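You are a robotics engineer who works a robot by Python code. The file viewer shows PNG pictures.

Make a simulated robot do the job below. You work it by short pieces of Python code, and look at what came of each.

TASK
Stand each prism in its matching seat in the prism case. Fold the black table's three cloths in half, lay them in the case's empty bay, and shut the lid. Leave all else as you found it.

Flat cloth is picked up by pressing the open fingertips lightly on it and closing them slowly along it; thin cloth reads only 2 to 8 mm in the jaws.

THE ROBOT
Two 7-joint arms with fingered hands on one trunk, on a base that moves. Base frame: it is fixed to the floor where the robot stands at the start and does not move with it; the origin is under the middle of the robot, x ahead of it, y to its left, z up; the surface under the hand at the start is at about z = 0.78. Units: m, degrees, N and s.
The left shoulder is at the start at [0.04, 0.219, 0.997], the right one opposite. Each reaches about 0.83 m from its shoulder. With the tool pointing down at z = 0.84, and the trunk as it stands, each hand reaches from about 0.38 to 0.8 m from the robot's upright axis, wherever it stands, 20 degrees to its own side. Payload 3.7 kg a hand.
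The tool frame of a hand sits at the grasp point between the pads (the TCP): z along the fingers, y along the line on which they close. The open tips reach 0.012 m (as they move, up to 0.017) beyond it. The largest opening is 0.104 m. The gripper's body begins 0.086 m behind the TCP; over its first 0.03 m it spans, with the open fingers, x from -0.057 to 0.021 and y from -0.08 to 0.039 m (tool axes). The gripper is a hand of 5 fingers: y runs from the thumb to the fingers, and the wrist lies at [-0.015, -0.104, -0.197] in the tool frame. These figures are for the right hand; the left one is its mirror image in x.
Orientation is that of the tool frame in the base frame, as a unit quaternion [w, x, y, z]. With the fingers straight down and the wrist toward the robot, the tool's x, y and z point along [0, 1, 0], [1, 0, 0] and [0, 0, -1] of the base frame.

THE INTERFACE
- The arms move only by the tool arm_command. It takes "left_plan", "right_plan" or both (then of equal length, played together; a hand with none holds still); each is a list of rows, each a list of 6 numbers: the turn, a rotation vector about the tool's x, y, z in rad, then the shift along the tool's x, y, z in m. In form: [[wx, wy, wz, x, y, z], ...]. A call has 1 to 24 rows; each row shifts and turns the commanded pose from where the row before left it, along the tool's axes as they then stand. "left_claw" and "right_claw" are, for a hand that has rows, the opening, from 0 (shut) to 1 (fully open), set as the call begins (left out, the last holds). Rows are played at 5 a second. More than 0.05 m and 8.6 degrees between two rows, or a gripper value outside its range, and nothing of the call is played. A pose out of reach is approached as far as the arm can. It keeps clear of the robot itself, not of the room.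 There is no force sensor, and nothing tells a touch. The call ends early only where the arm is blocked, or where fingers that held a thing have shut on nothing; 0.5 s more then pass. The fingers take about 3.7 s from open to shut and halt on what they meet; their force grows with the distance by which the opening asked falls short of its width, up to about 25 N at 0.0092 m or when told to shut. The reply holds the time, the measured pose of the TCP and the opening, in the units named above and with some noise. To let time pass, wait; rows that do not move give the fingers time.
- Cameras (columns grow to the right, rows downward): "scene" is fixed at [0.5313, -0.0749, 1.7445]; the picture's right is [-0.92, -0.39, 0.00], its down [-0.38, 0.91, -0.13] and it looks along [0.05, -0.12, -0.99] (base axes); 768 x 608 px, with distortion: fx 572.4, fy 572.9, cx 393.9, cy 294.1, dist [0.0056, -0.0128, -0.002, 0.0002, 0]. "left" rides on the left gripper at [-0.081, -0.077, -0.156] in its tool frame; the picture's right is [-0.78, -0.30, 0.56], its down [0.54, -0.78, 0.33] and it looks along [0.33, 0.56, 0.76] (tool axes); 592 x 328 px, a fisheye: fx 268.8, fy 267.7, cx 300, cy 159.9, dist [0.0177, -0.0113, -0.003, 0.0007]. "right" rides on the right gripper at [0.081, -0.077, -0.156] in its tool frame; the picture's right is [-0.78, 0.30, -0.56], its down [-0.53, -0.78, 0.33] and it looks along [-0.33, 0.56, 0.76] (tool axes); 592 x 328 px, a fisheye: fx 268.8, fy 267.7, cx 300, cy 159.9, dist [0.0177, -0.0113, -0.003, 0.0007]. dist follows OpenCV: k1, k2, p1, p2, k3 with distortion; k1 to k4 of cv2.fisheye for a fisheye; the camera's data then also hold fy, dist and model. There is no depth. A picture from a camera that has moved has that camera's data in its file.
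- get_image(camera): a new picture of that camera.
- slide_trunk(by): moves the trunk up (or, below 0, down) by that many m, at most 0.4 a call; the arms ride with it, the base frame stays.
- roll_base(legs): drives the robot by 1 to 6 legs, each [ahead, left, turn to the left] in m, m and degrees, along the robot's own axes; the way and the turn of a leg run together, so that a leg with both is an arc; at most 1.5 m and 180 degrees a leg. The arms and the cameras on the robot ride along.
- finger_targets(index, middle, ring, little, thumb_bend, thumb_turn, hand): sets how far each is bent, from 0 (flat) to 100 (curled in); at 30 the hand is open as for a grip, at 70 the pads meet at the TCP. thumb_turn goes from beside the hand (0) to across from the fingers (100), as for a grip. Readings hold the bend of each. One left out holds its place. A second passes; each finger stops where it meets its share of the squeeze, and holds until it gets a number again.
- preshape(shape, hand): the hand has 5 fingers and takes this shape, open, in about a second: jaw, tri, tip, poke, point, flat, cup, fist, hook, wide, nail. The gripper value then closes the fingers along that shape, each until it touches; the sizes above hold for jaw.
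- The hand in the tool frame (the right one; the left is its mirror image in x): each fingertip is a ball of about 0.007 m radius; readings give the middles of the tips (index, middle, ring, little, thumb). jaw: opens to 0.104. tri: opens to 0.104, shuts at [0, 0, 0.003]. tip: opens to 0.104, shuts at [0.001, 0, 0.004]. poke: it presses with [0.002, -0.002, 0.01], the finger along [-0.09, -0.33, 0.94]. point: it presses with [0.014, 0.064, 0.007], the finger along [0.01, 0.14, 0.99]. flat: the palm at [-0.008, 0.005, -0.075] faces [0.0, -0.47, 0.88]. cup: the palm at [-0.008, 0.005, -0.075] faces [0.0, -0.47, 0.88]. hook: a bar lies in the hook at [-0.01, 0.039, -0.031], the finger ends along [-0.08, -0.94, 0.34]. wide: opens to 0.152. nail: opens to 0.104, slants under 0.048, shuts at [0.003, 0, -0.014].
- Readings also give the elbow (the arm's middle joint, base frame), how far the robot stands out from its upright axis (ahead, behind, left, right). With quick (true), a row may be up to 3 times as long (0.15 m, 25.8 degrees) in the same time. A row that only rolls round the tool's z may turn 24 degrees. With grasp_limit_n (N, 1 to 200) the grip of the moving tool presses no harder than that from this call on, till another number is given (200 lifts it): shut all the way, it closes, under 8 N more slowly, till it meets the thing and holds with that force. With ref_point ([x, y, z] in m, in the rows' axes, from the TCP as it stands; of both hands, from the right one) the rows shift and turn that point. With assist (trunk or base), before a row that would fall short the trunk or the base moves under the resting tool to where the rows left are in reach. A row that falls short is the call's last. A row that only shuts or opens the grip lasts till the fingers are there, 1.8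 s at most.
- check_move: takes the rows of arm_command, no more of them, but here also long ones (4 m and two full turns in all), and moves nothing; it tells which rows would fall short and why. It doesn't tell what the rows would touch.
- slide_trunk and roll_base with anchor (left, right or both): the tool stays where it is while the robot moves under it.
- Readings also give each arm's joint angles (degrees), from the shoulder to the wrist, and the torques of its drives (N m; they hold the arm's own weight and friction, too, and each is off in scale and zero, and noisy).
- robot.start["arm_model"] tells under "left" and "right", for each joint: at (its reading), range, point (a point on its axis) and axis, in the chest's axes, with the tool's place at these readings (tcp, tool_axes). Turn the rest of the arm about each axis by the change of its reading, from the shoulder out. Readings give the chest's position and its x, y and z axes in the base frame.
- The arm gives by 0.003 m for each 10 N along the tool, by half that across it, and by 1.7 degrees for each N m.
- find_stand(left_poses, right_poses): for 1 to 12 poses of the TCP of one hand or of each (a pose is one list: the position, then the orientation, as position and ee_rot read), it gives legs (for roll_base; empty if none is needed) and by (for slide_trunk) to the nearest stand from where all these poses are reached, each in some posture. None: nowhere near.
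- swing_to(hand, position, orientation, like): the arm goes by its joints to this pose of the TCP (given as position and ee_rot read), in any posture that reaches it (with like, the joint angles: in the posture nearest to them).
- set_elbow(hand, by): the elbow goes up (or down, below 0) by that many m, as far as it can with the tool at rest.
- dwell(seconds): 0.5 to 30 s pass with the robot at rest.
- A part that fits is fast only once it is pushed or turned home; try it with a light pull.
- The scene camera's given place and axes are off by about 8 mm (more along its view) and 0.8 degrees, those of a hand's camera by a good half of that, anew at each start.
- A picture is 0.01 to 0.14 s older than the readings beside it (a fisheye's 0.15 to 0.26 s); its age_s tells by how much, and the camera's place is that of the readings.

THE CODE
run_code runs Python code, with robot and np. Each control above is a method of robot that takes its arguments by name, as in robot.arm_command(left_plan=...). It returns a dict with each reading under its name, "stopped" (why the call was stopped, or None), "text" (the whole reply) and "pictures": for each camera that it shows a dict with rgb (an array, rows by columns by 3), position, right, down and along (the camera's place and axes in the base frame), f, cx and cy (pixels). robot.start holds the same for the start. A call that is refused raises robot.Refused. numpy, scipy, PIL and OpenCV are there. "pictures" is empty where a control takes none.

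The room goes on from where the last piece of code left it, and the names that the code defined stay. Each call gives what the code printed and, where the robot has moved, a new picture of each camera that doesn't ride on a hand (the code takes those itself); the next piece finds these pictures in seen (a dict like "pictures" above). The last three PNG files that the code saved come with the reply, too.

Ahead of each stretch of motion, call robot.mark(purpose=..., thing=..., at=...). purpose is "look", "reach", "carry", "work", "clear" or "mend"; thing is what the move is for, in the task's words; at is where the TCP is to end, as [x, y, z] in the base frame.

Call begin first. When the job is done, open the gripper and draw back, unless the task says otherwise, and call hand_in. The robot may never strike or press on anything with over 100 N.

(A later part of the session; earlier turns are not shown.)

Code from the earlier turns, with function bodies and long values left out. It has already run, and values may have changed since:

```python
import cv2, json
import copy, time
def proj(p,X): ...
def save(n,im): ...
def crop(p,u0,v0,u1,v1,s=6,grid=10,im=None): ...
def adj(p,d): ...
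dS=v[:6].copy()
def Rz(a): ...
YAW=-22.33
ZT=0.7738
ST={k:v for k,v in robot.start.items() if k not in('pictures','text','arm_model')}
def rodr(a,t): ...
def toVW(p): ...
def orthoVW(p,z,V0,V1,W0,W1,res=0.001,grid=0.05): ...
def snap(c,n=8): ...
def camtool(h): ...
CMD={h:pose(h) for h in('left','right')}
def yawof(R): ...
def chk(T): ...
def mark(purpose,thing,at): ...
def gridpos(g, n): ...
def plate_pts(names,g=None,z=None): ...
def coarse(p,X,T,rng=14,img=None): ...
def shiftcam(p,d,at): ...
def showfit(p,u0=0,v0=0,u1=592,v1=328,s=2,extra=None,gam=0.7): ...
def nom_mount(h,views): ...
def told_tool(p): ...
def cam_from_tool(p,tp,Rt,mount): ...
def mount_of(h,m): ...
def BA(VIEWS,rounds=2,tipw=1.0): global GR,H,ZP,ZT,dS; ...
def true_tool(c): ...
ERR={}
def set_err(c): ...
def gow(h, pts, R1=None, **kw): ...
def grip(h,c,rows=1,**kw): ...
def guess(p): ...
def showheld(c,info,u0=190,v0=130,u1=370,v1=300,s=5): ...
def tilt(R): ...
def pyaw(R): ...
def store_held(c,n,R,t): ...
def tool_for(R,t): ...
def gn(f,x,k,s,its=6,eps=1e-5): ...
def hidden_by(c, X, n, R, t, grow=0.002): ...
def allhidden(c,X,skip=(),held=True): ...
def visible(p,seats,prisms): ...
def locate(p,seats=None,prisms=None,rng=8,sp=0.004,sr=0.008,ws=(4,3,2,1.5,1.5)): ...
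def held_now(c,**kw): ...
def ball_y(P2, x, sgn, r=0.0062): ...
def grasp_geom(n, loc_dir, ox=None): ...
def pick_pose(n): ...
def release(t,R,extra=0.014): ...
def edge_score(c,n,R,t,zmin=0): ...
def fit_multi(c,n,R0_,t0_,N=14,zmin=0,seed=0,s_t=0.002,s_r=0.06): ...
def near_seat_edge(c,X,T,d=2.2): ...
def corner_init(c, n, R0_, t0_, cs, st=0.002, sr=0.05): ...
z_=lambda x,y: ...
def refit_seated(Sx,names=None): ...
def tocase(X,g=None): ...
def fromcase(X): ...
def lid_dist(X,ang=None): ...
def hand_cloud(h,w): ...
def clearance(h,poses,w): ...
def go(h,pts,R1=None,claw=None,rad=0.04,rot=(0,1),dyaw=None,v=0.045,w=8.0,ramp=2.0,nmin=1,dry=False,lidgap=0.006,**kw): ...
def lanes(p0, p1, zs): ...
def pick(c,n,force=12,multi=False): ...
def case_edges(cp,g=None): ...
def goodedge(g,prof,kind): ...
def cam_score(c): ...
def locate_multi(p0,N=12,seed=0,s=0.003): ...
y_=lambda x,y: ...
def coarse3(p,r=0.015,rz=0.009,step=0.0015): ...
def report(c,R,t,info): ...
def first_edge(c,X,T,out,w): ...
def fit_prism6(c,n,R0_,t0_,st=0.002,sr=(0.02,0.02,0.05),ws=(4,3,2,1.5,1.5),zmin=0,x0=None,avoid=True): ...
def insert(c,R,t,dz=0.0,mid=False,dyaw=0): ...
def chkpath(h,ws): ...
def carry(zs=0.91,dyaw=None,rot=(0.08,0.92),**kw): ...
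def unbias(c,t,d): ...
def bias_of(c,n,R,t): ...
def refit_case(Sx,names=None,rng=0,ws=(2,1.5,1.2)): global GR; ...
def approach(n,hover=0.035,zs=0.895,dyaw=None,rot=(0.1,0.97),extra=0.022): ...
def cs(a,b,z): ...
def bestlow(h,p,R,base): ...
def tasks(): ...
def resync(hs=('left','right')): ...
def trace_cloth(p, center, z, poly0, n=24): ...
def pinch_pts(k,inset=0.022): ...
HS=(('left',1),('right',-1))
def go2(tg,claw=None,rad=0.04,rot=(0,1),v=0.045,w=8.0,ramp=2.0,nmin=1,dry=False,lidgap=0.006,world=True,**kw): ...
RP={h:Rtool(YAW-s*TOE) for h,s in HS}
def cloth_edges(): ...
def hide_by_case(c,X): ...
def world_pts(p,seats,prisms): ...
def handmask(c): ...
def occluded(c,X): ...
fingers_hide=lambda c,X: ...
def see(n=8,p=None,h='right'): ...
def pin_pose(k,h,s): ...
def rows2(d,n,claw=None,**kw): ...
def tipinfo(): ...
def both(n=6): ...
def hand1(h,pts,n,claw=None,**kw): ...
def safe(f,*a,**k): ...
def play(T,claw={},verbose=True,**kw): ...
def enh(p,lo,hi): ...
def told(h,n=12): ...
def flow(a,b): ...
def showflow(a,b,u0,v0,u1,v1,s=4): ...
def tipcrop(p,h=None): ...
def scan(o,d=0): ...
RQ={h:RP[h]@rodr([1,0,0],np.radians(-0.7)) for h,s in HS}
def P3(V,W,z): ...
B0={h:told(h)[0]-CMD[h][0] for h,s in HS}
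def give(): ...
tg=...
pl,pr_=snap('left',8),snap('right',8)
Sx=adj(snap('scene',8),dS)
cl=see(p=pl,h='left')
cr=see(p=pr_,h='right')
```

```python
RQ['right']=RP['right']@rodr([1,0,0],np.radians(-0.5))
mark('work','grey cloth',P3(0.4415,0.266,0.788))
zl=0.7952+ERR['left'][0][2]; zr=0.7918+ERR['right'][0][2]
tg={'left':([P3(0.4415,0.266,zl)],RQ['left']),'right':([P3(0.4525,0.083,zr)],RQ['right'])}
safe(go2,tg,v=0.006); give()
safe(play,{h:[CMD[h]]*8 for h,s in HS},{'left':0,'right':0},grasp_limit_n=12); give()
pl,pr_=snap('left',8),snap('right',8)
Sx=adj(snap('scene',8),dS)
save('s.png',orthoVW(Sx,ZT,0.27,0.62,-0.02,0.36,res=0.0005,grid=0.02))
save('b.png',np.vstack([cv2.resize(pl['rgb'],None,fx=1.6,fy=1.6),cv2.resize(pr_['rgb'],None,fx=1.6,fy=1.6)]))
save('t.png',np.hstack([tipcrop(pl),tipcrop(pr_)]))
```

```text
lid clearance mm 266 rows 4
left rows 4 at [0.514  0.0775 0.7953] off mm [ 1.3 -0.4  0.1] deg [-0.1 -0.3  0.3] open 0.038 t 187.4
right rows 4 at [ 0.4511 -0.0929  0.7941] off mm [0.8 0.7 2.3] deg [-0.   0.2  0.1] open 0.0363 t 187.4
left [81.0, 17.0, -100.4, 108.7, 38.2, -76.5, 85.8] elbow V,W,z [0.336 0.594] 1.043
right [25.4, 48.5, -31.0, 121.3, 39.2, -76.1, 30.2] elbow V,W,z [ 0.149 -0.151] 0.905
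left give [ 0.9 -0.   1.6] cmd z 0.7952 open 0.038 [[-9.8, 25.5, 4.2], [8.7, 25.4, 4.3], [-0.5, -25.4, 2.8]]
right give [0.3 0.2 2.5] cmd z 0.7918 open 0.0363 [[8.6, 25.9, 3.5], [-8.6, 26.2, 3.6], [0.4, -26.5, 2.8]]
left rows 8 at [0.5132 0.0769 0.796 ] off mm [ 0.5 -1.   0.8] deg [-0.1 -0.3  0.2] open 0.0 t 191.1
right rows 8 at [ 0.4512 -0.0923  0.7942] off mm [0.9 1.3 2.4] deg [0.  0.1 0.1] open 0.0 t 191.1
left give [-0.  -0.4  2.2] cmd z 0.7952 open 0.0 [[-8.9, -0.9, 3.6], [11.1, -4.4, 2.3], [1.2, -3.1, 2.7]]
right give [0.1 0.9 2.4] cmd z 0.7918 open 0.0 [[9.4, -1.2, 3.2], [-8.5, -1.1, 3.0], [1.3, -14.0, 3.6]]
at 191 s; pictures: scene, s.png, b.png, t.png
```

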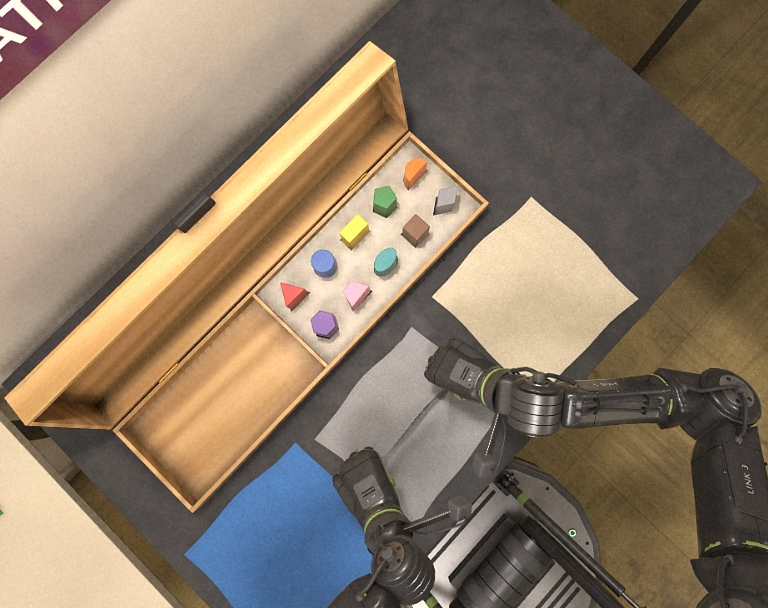

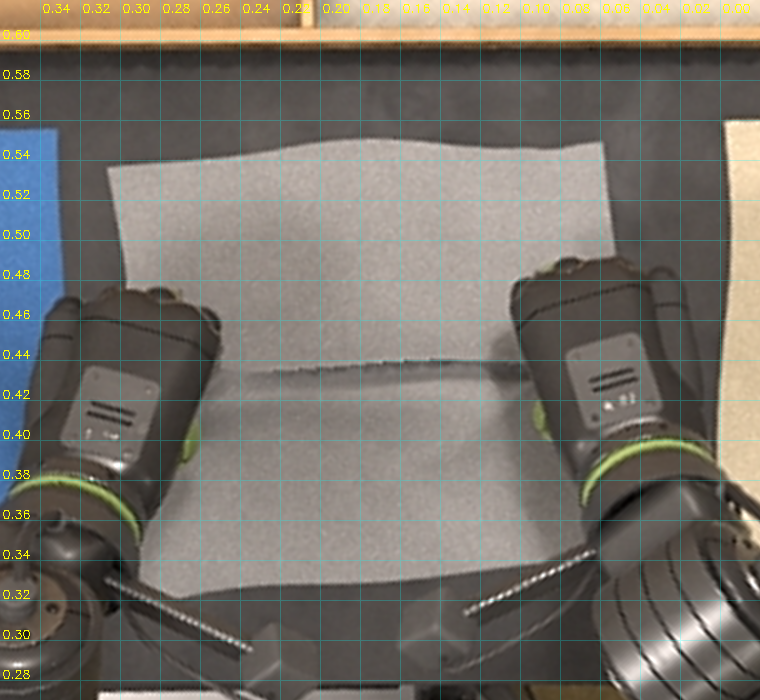

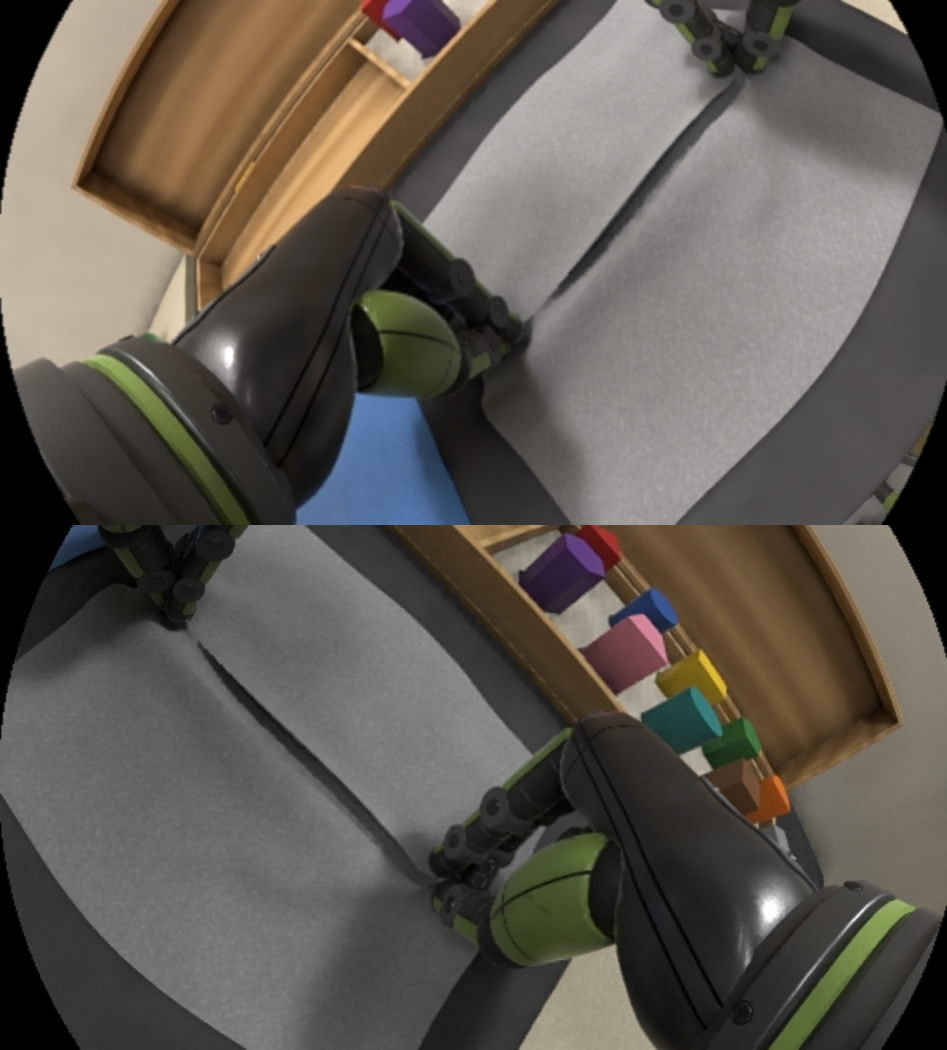

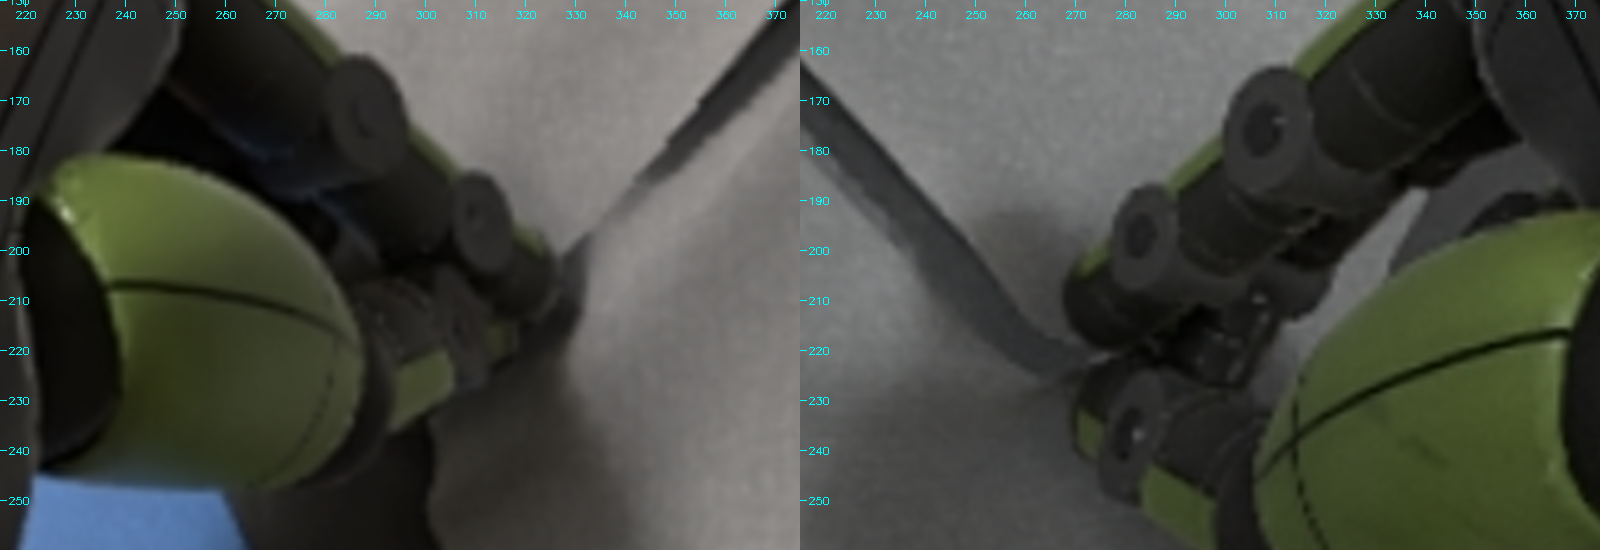

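```python
pl,pr_=snap('left',16),snap('right',16)
save('a.png',np.vstack([crop(pr_,45,10,185,85,10,im=enh(pr_,20,140)),crop(pl,400,0,540,70,10,im=enh(pl,30,190))]))
save('t.png',np.hstack([crop(pl,270,165,360,260,8,im=enh(pl,20,170)),crop(pr_,235,165,325,260,8,im=enh(pr_,15,130))]))
for h,s in HS: print(h,ST[h+'_bend'],ST[h+'_fingertips'])
```

```text
left [71.0, 73.0, 100.0, 100.0, 70.0, 100.0] [[-0.0089, -0.0009, 0.0036], [0.0111, -0.0044, 0.0023], [0.0246, -0.0047, -0.0644], [0.0378, -0.0056, -0.0697], [0.0012, -0.0031, 0.0027]]
right [71.0, 72.0, 100.0, 100.0, 65.0, 100.0] [[0.0094, -0.0012, 0.0032], [-0.0085, -0.0011, 0.003], [-0.025, -0.004, -0.0659], [-0.0369, -0.0042, -0.0716], [0.0013, -0.014, 0.0036]]
at 191 s; pictures: a.png, t.png
```

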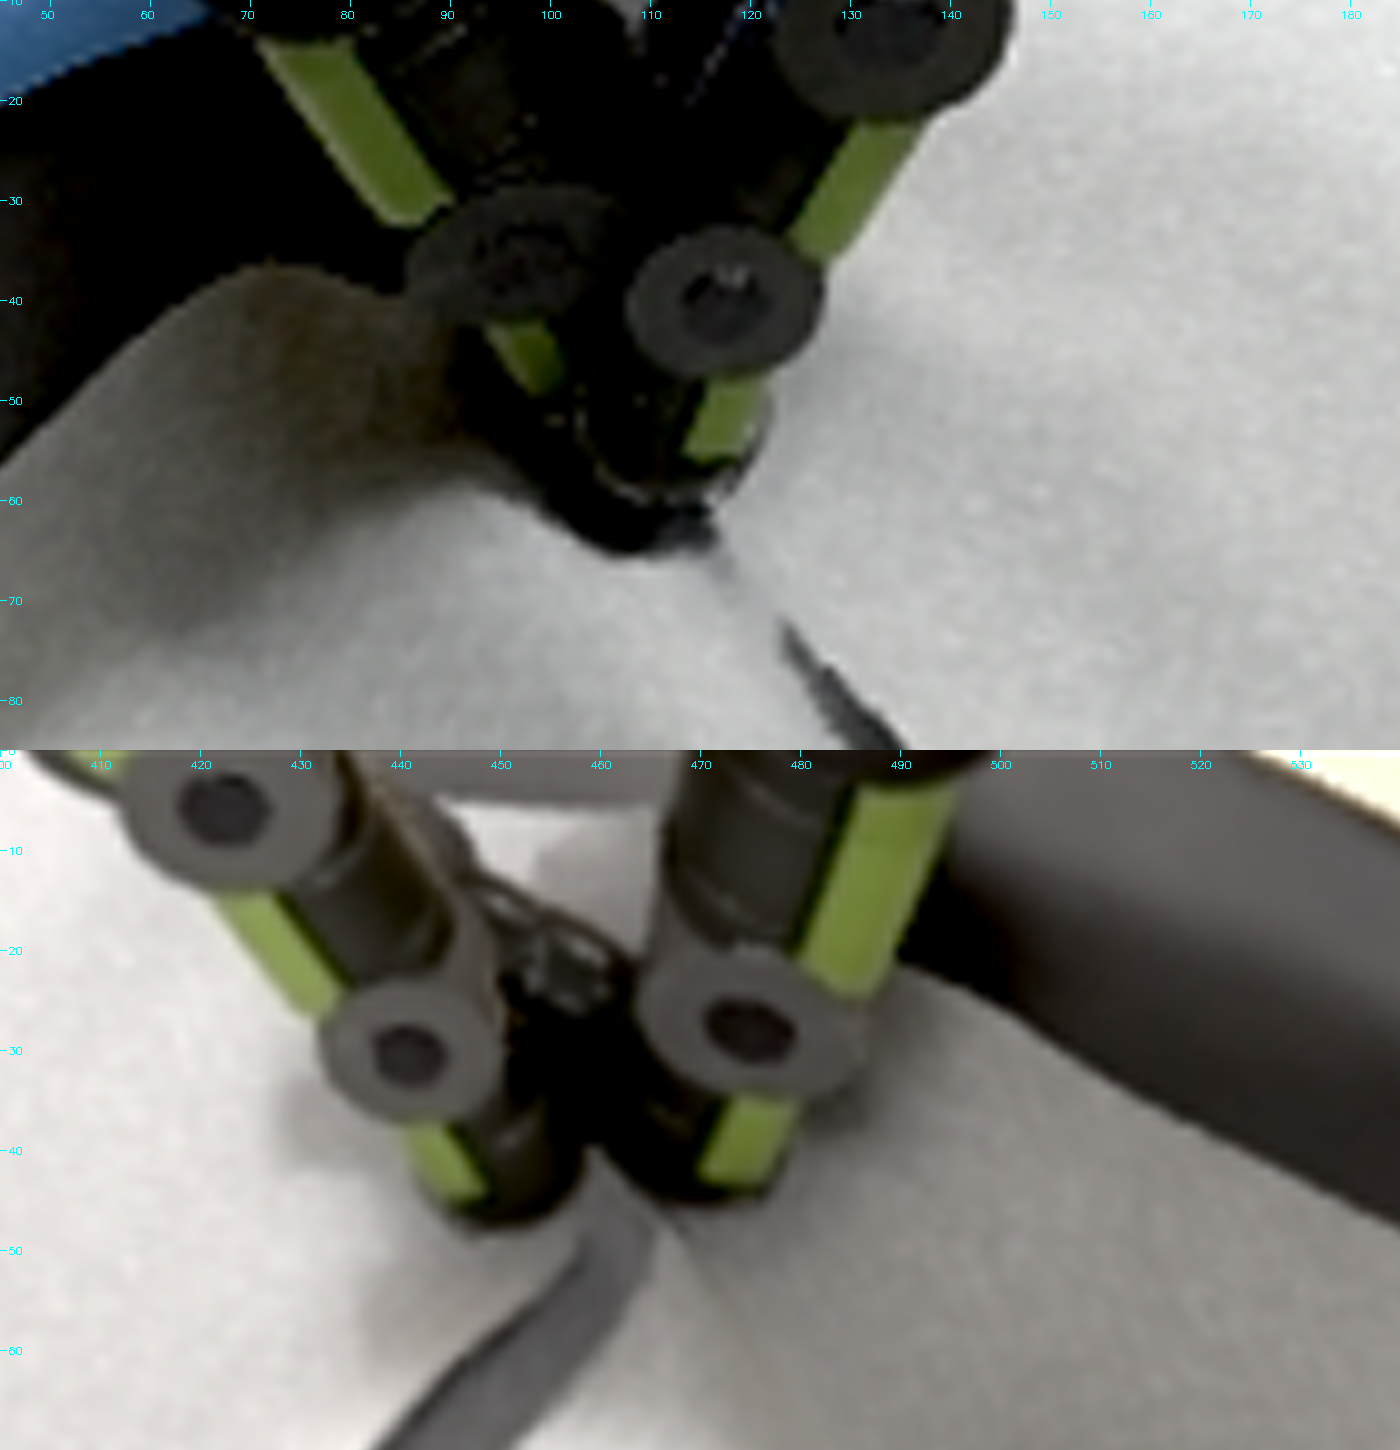

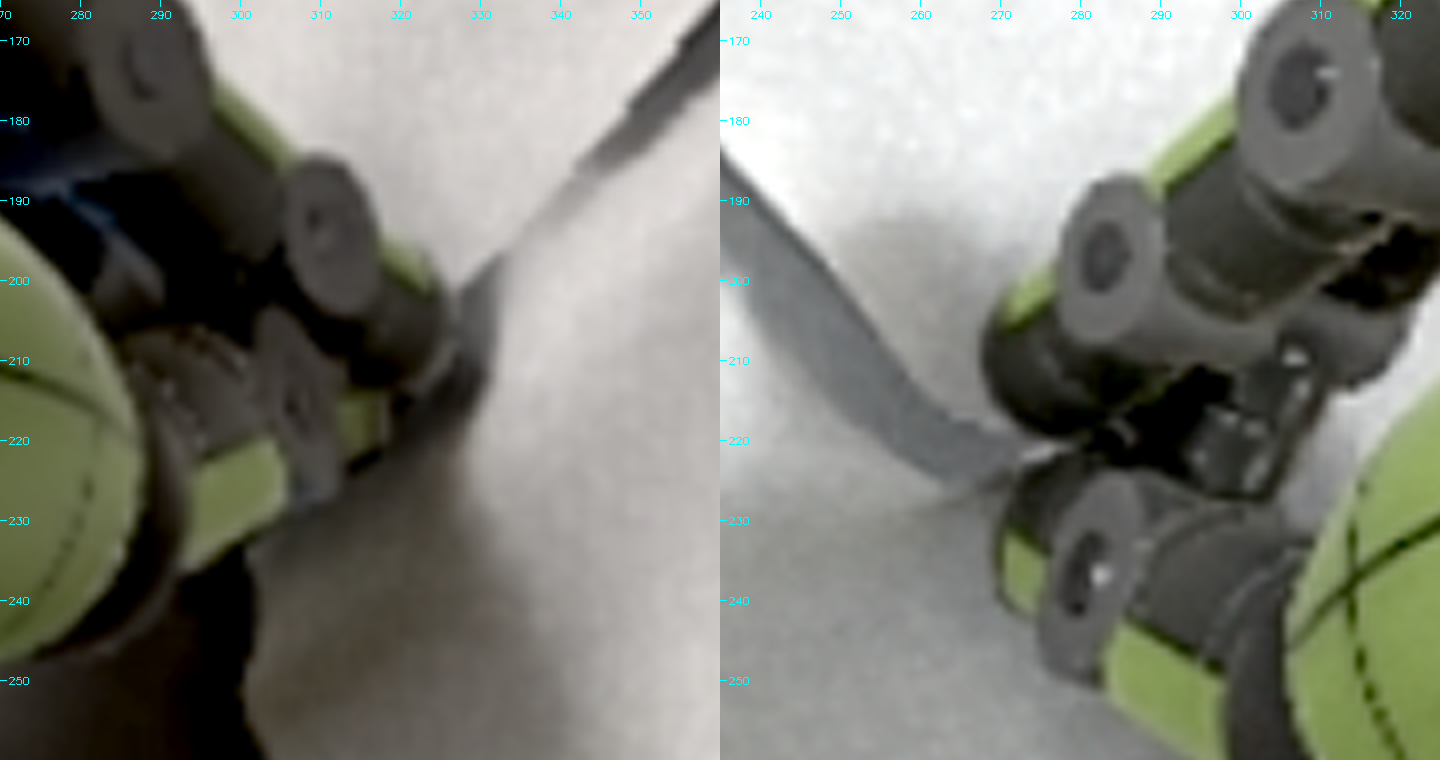

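```python
mark('work','grey cloth',list(CMD['right'][0]+[0,0,0.02]))
C0=copy.deepcopy(CMD)
T={h:[(CMD[h][0]+[0,0,dz],CMD[h][1]) for dz in (0.003,0.008,0.014,0.020)] for h,s in HS}
safe(play,T); give()
pl,pr_=snap('left',12),snap('right',12)
save('a.png',np.vstack([crop(pr_,45,10,185,85,7,im=enh(pr_,20,140)),crop(pl,400,0,540,70,7,im=enh(pl,30,190))]))
save('b.png',np.vstack([cv2.resize(pl['rgb'],None,fx=1.6,fy=1.6),cv2.resize(pr_['rgb'],None,fx=1.6,fy=1.6)]))
```

```text
left rows 4 at [0.5141 0.0778 0.8146] off mm [ 1.4 -0.1 -0.6] deg [-0.1 -0.3  0.2] open 0.0 t 192.4
right rows 4 at [ 0.451  -0.0929  0.8123] off mm [0.7 0.7 0.5] deg [-0.   0.2  0.1] open 0.0 t 192.4
left give [0.8 0.2 0.7] cmd z 0.8152 open 0.0 [[-8.9, -0.9, 3.6], [11.1, -4.4, 2.3], [1.7, -1.3, 1.9]]
right give [-0.2  0.1  0.6] cmd z 0.8118 open 0.0 [[9.2, -2.0, 2.9], [-7.8, -2.0, 2.8], [1.2, -8.8, 2.1]]
at 193 s; pictures: scene, a.png, b.png
```

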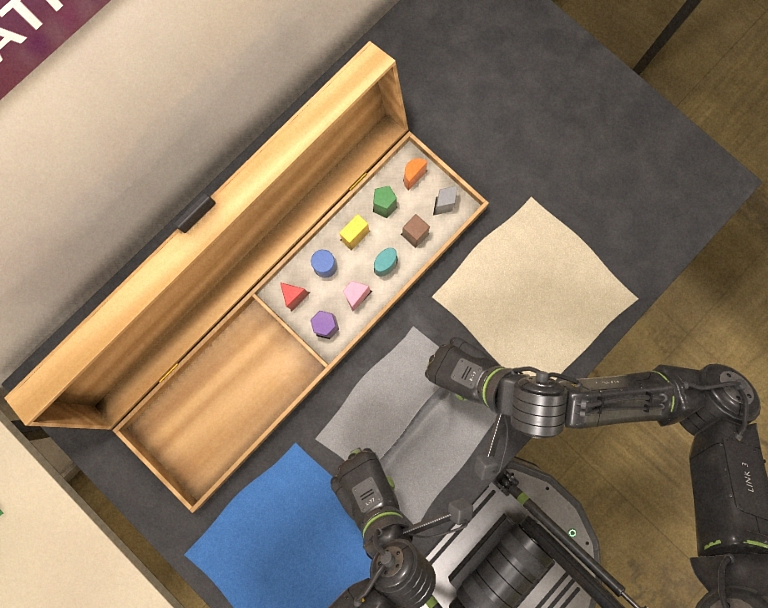

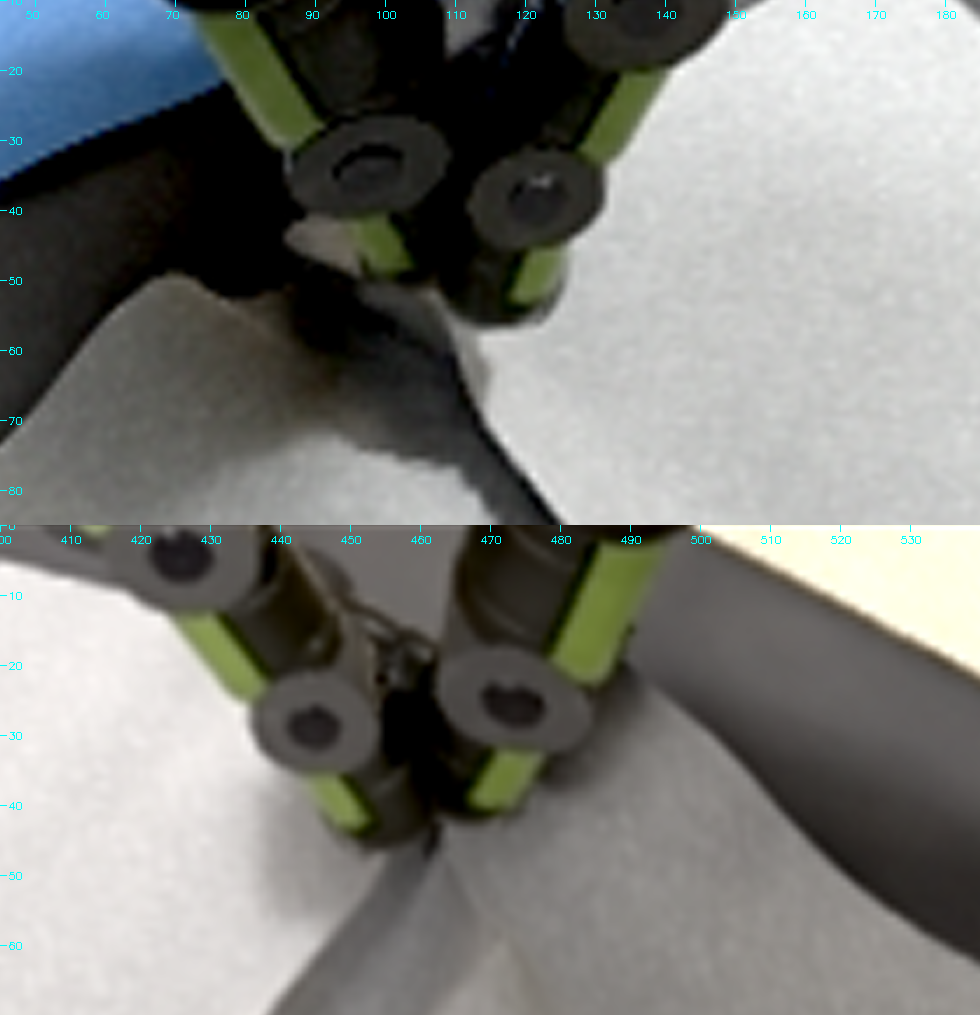

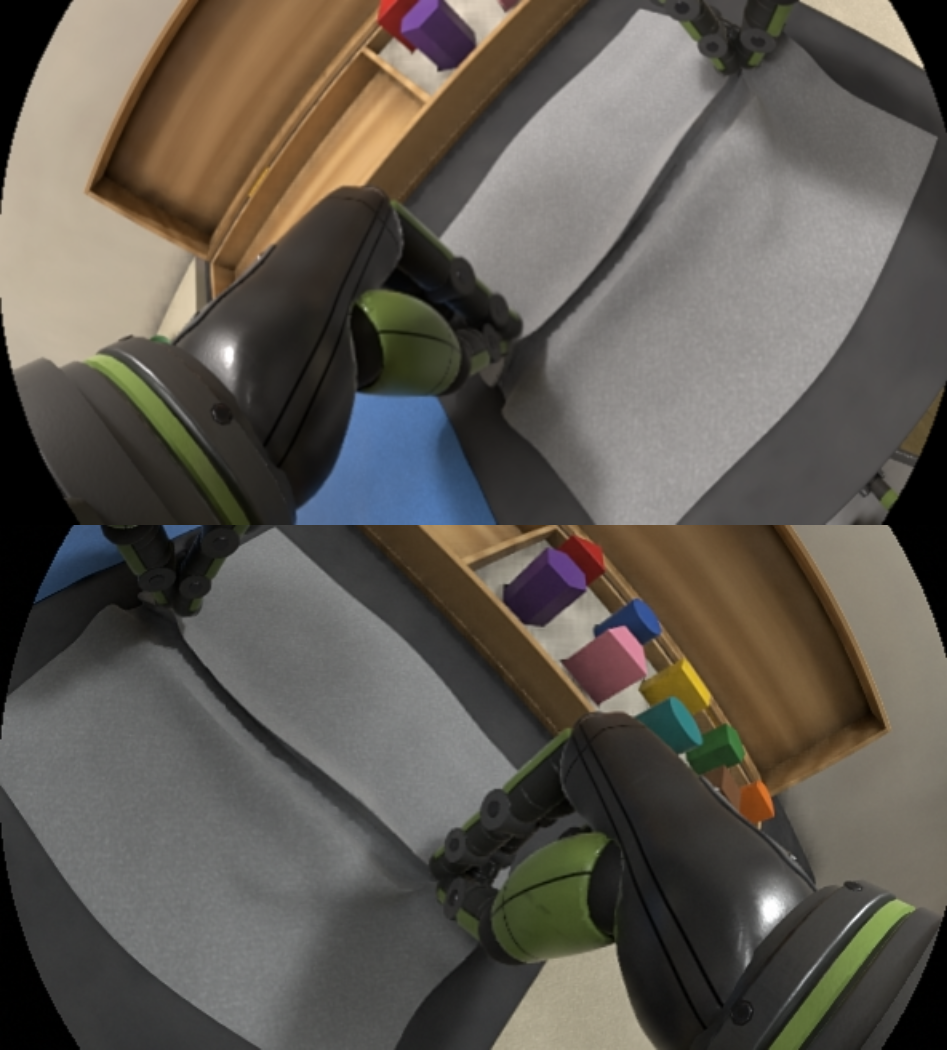

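```python
mark('work','grey cloth',list(CMD['right'][0]+[0,0,0.025]))
T={h:[(CMD[h][0]+[0,0,dz],CMD[h][1]) for dz in (0.004,0.011,0.019,0.025)] for h,s in HS}
safe(play,T); give()
pl,pr_=snap('left',12),snap('right',12)
save('a.png',np.vstack([crop(pr_,45,10,185,85,7,im=enh(pr_,20,140)),crop(pl,400,0,540,70,7,im=enh(pl,30,190))]))
save('b.png',np.vstack([cv2.resize(pl['rgb'],None,fx=1.6,fy=1.6),cv2.resize(pr_['rgb'],None,fx=1.6,fy=1.6)]))
Sx=adj(snap('scene',8),dS)
save('s.png',orthoVW(Sx,ZT,0.27,0.62,-0.02,0.36,res=0.0005,grid=0.02))
```

```text
left rows 4 at [0.5138 0.0774 0.8394] off mm [ 1.1 -0.5 -0.8] deg [-0.1 -0.3  0.2] open 0.0 t 194.2
right rows 4 at [ 0.4506 -0.0932  0.8371] off mm [0.3 0.4 0.3] deg [-0.   0.2  0.1] open 0.0 t 194.2
left give [0.5 0.1 0.4] cmd z 0.8402 open 0.0 [[-8.7, 0.3, 4.1], [11.1, 3.1, 3.7], [0.2, -4.8, 1.4]]
right give [-0.3 -0.1  0.6] cmd z 0.8368 open 0.0 [[9.2, -2.0, 2.9], [-7.8, -2.0, 2.8], [1.2, -8.8, 2.1]]
at 194 s; pictures: scene, a.png, b.png, s.png
```

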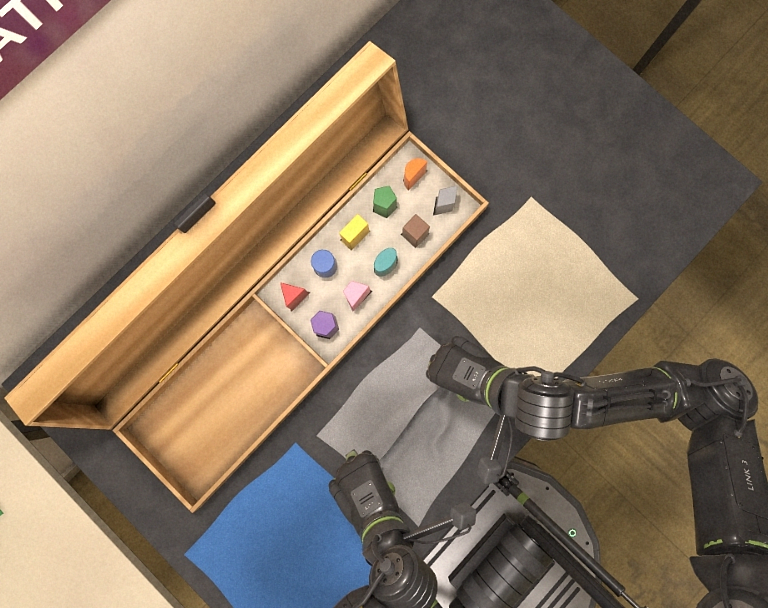

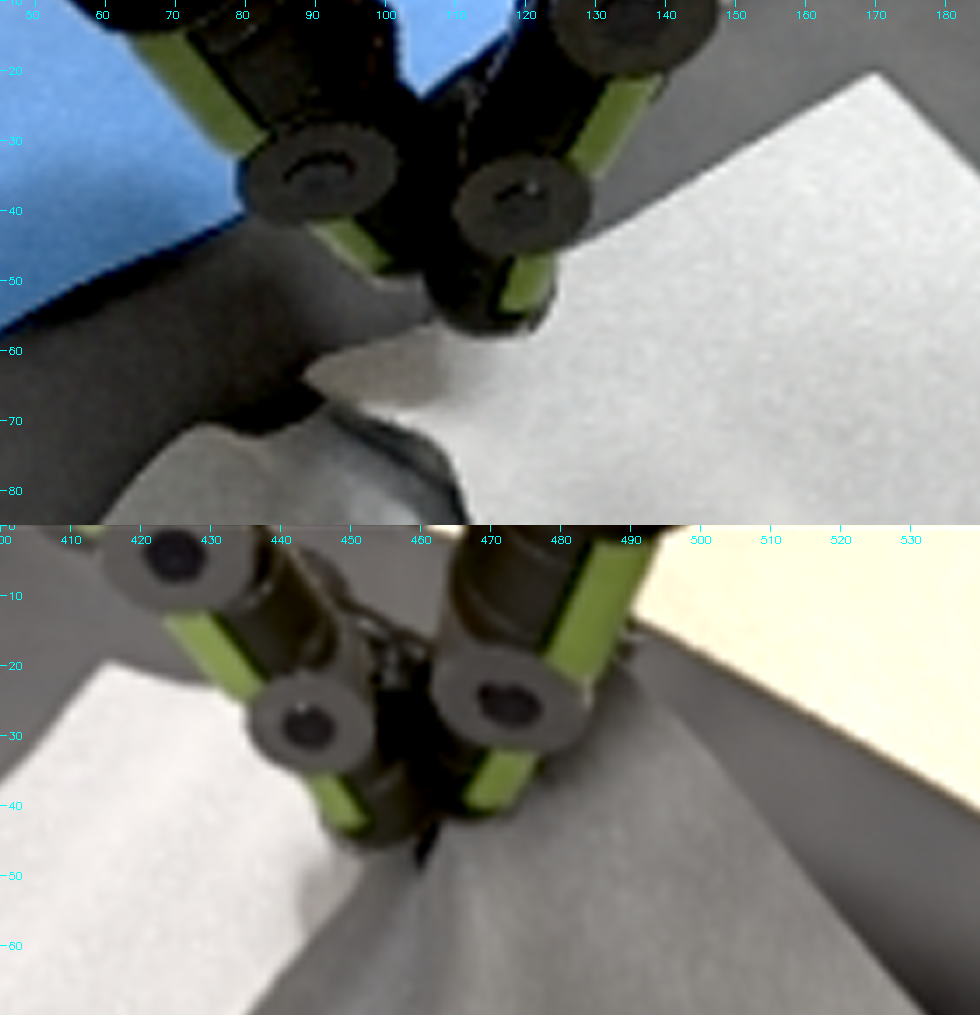

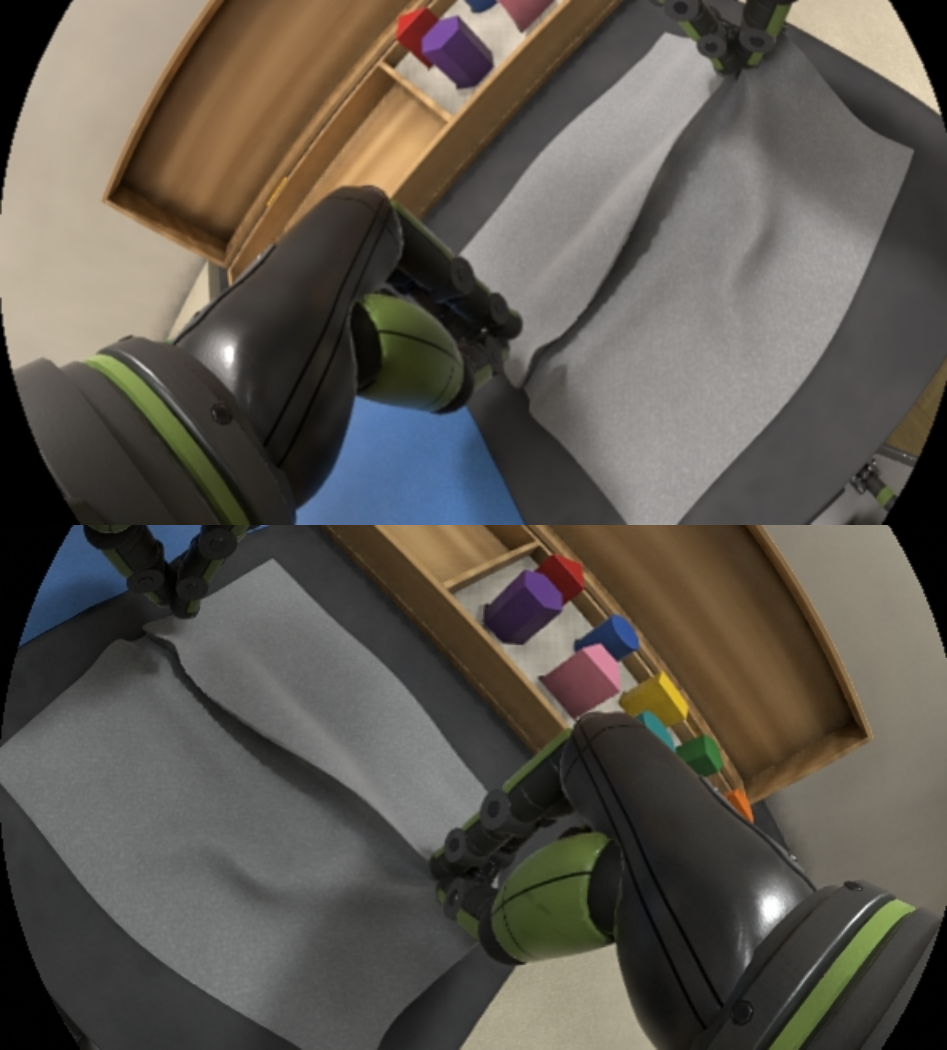

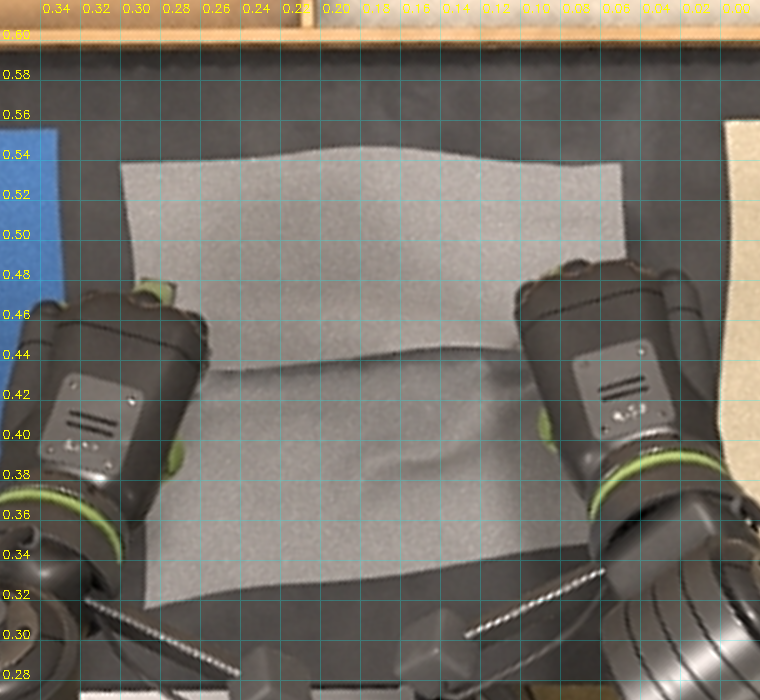

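```python
cl=see(p=pl,h='left'); cr=see(p=pr_,h='right')
for h,c in (('left',cl),('right',cr)):
    t=true_tool(c); print(h,np.round(toVW(t[0]),4),t[0][2],yawof(t[1]),ERR[h][0])
def slab(c,kind,val,u0,u1,z0,z1,res=0.0002,gain=1.5):
    Us=np.arange(u0,u1,res*np.sign(u1-u0)); Zs=np.arange(z1,z0,-res); UU,ZZ=np.meshgrid(Us,Zs)
    xy=(np.stack([np.full_like(UU,val),UU],-1) if kind=='V' else np.stack([UU,np.full_like(UU,val)],-1))@Rz(YAW)[:2,:2].T
    uv=proj(c,np.dstack([xy,ZZ]).reshape(-1,3)).reshape(*UU.shape,2).astype(np.float32)
    im=np.clip(cv2.remap(c['f32'].astype(np.float32),uv[...,0],uv[...,1],cv2.INTER_CUBIC)*gain,0,255).astype(np.uint8)
    for v in np.arange(np.ceil(min(u0,u1)*50)/50,max(u0,u1),0.02):
        k=int(abs(v-u0)/res); cv2.line(im,(k,0),(k,12),(0,255,255),1); cv2.putText(im,'%.2f'%v,(k+2,24),0,0.4,(0,255,255),1)
    for z in np.arange(np.ceil((z0-ZT)*100)/100,z1-ZT,0.01):
        k=int((z1-ZT-z)/res); cv2.line(im,(0,k),(im.shape[1],k),(0,160,160),1); cv2.putText(im,'%d'%round(z*1e3),(2,k-2),0,0.4,(0,255,255),1)
    return im
save('a.png',np.vstack([slab(cl,'V',0.4365,0.33,0.13,ZT-0.01,ZT+0.06),slab(cr,'V',0.4365,0.33,0.13,ZT-0.01,ZT+0.06,gain=2),slab(cr,'W',0.29,0.34,0.54,ZT-0.01,ZT+0.06,gain=2)[:,:1000]]))
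```

```text
left scores [0.77 0.77 0.75 0.62 0.62] (345, 356, 386, 0.27)
err mm [-5.3  1.8 -8.3] deg [-0.19  0.46 -0.05]
right scores [0.77 0.77 0.77 0.77 0.77] (615, 625, 652, 0.27)
err mm [-1.3 -1.6 -5.5] deg [-0.44  0.72 -0.63]
left [0.4391 0.2665] 0.8318846355677127 -37.33431700500714 [-0.0053  0.0018 -0.0083]
right [0.4515 0.0826] 0.8313423989235394 -7.343479454284633 [-0.0013 -0.0016 -0.0055]
at 194 s; pictures: a.png
```

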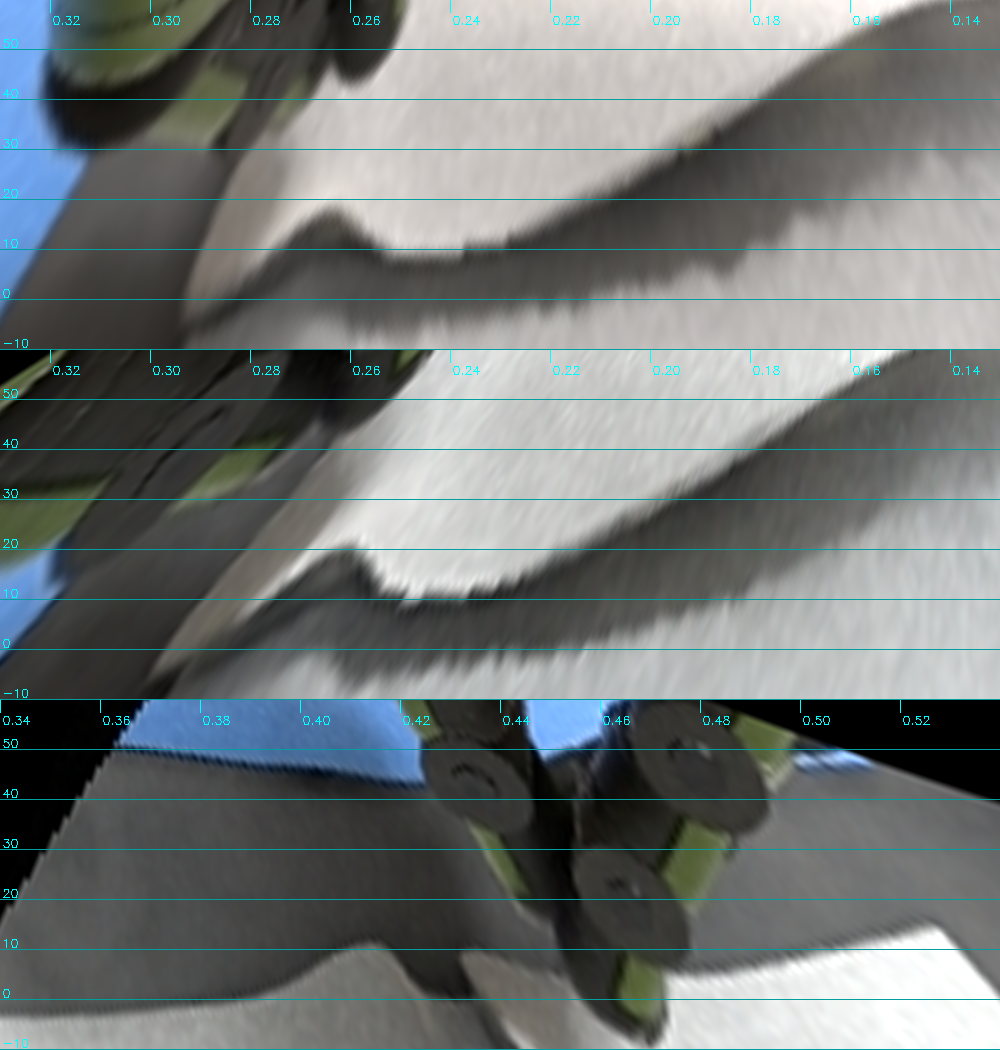

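```python
RQ['left']=RP['left']@rodr([1,0,0],np.radians(-0.3))
mark('mend','grey cloth',P3(0.434,0.264,0.787))
zl=0.7942+ERR['left'][0][2]
safe(go2,{'left':([P3(0.434,0.264,zl+0.012),P3(0.434,0.264,zl)],RQ['left'])},v=0.007,claw=0.36,rad=0.004); give()
pl,pr_=snap('left',12),snap('right',12)
save('a.png',np.vstack([crop(pr_,45,30,205,120,6,im=enh(pr_,20,140)),crop(pl,240,150,400,260,6,im=enh(pl,30,190))]))
```

```text
lid clearance mm 282 rows 9
left rows 9 at [0.5085 0.0763 0.7951] off mm [ 1.5 -1.3  0.9] deg [-0.1 -0.1  0.2] open 0.0372 t 196.5
left [81.0, 17.1, -99.8, 109.2, 39.3, -76.3, 86.0] elbow V,W,z [0.336 0.594] 1.041
left give [ 0.8 -0.4  2.5] cmd z 0.7942 open 0.0372 [[-9.3, 26.4, 4.1], [8.8, 26.1, 4.4], [0.1, -26.6, 3.7]]
right give [-0.5 -0.   0.6] cmd z 0.8368 open 0.0 [[9.2, -2.0, 2.9], [-7.8, -2.0, 2.8], [1.2, -8.8, 2.1]]
at 196 s; pictures: scene, a.png
```

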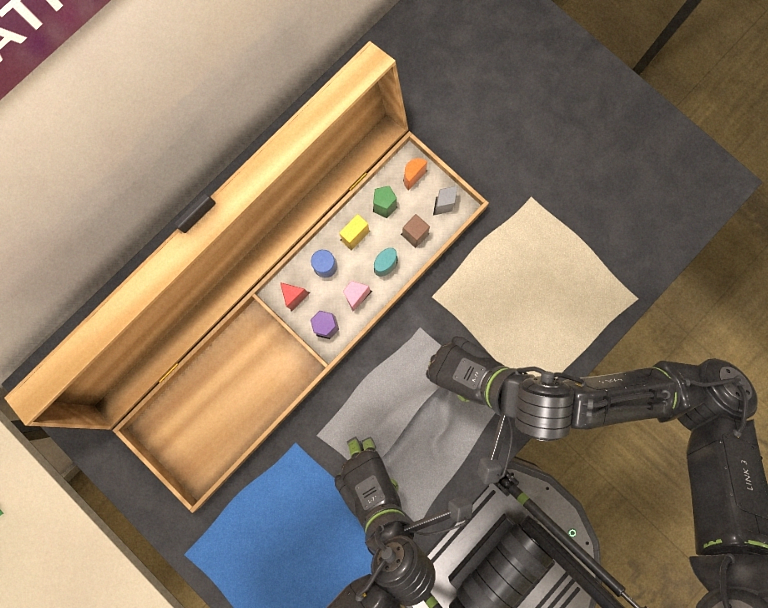

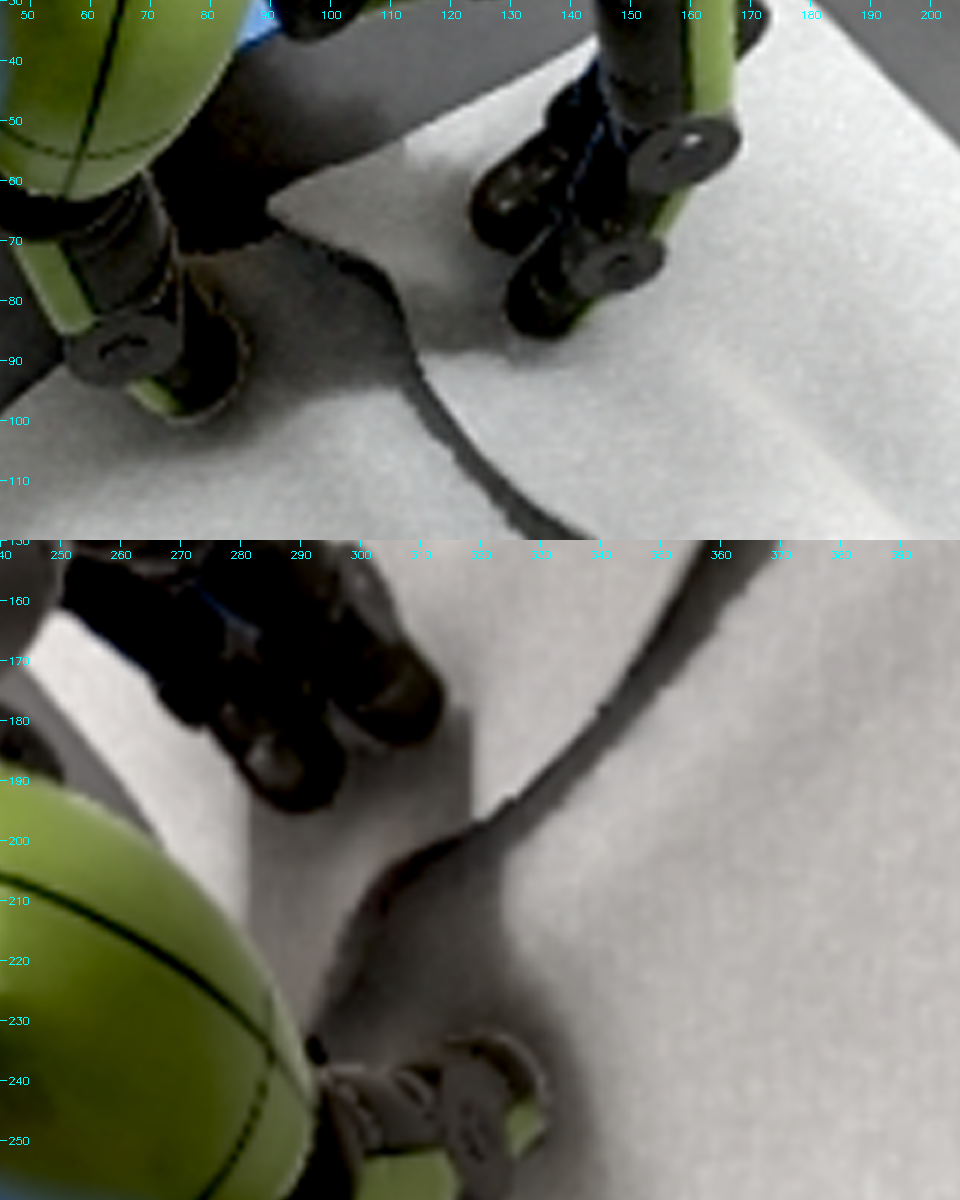

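```python
cl=see(p=pl,h='left'); cr=see(p=pr_,h='right')
for h,c in (('left',cl),('right',cr)):
    t=true_tool(c); print(h,np.round(toVW(t[0]),4),t[0][2],yawof(t[1]),ERR[h][0],'tips z',[round((t[0]+t[1]@ST[h+'_fingertips'][i])[2]-ZT,4) for i in(0,1,4)])
save('a.png',np.vstack([slab(cl,'V',0.4365,0.33,0.13,ZT-0.01,ZT+0.06),slab(cr,'V',0.4365,0.33,0.13,ZT-0.01,ZT+0.06,gain=2),slab(cr,'W',0.266,0.34,0.54,ZT-0.01,ZT+0.06,gain=2)[:,:1000]]))
```

```text
left scores [0.72 0.72 0.72 0.72 0.72] (196, 212, 241, 0.2)
err mm [-3.1 -0.4 -6.4] deg [-0.11  1.28  0.06]
right scores [0.77 0.77 0.77 0.77 0.77] (612, 621, 653, 0.27)
err mm [-1.7 -1.3 -5.4] deg [-0.48  0.73 -0.67]
left [0.4369 0.2628] 0.7877965148308812 -37.21541472257052 [-0.0031 -0.0004 -0.0064] tips z [np.float64(0.0101), np.float64(0.0097), np.float64(0.0108)]
right [0.4511 0.0827] 0.8313562140964486 -7.375879803873774 [-0.0017 -0.0013 -0.0054] tips z [np.float64(0.055), np.float64(0.0551), np.float64(0.0557)]
at 196 s; pictures: a.png
```

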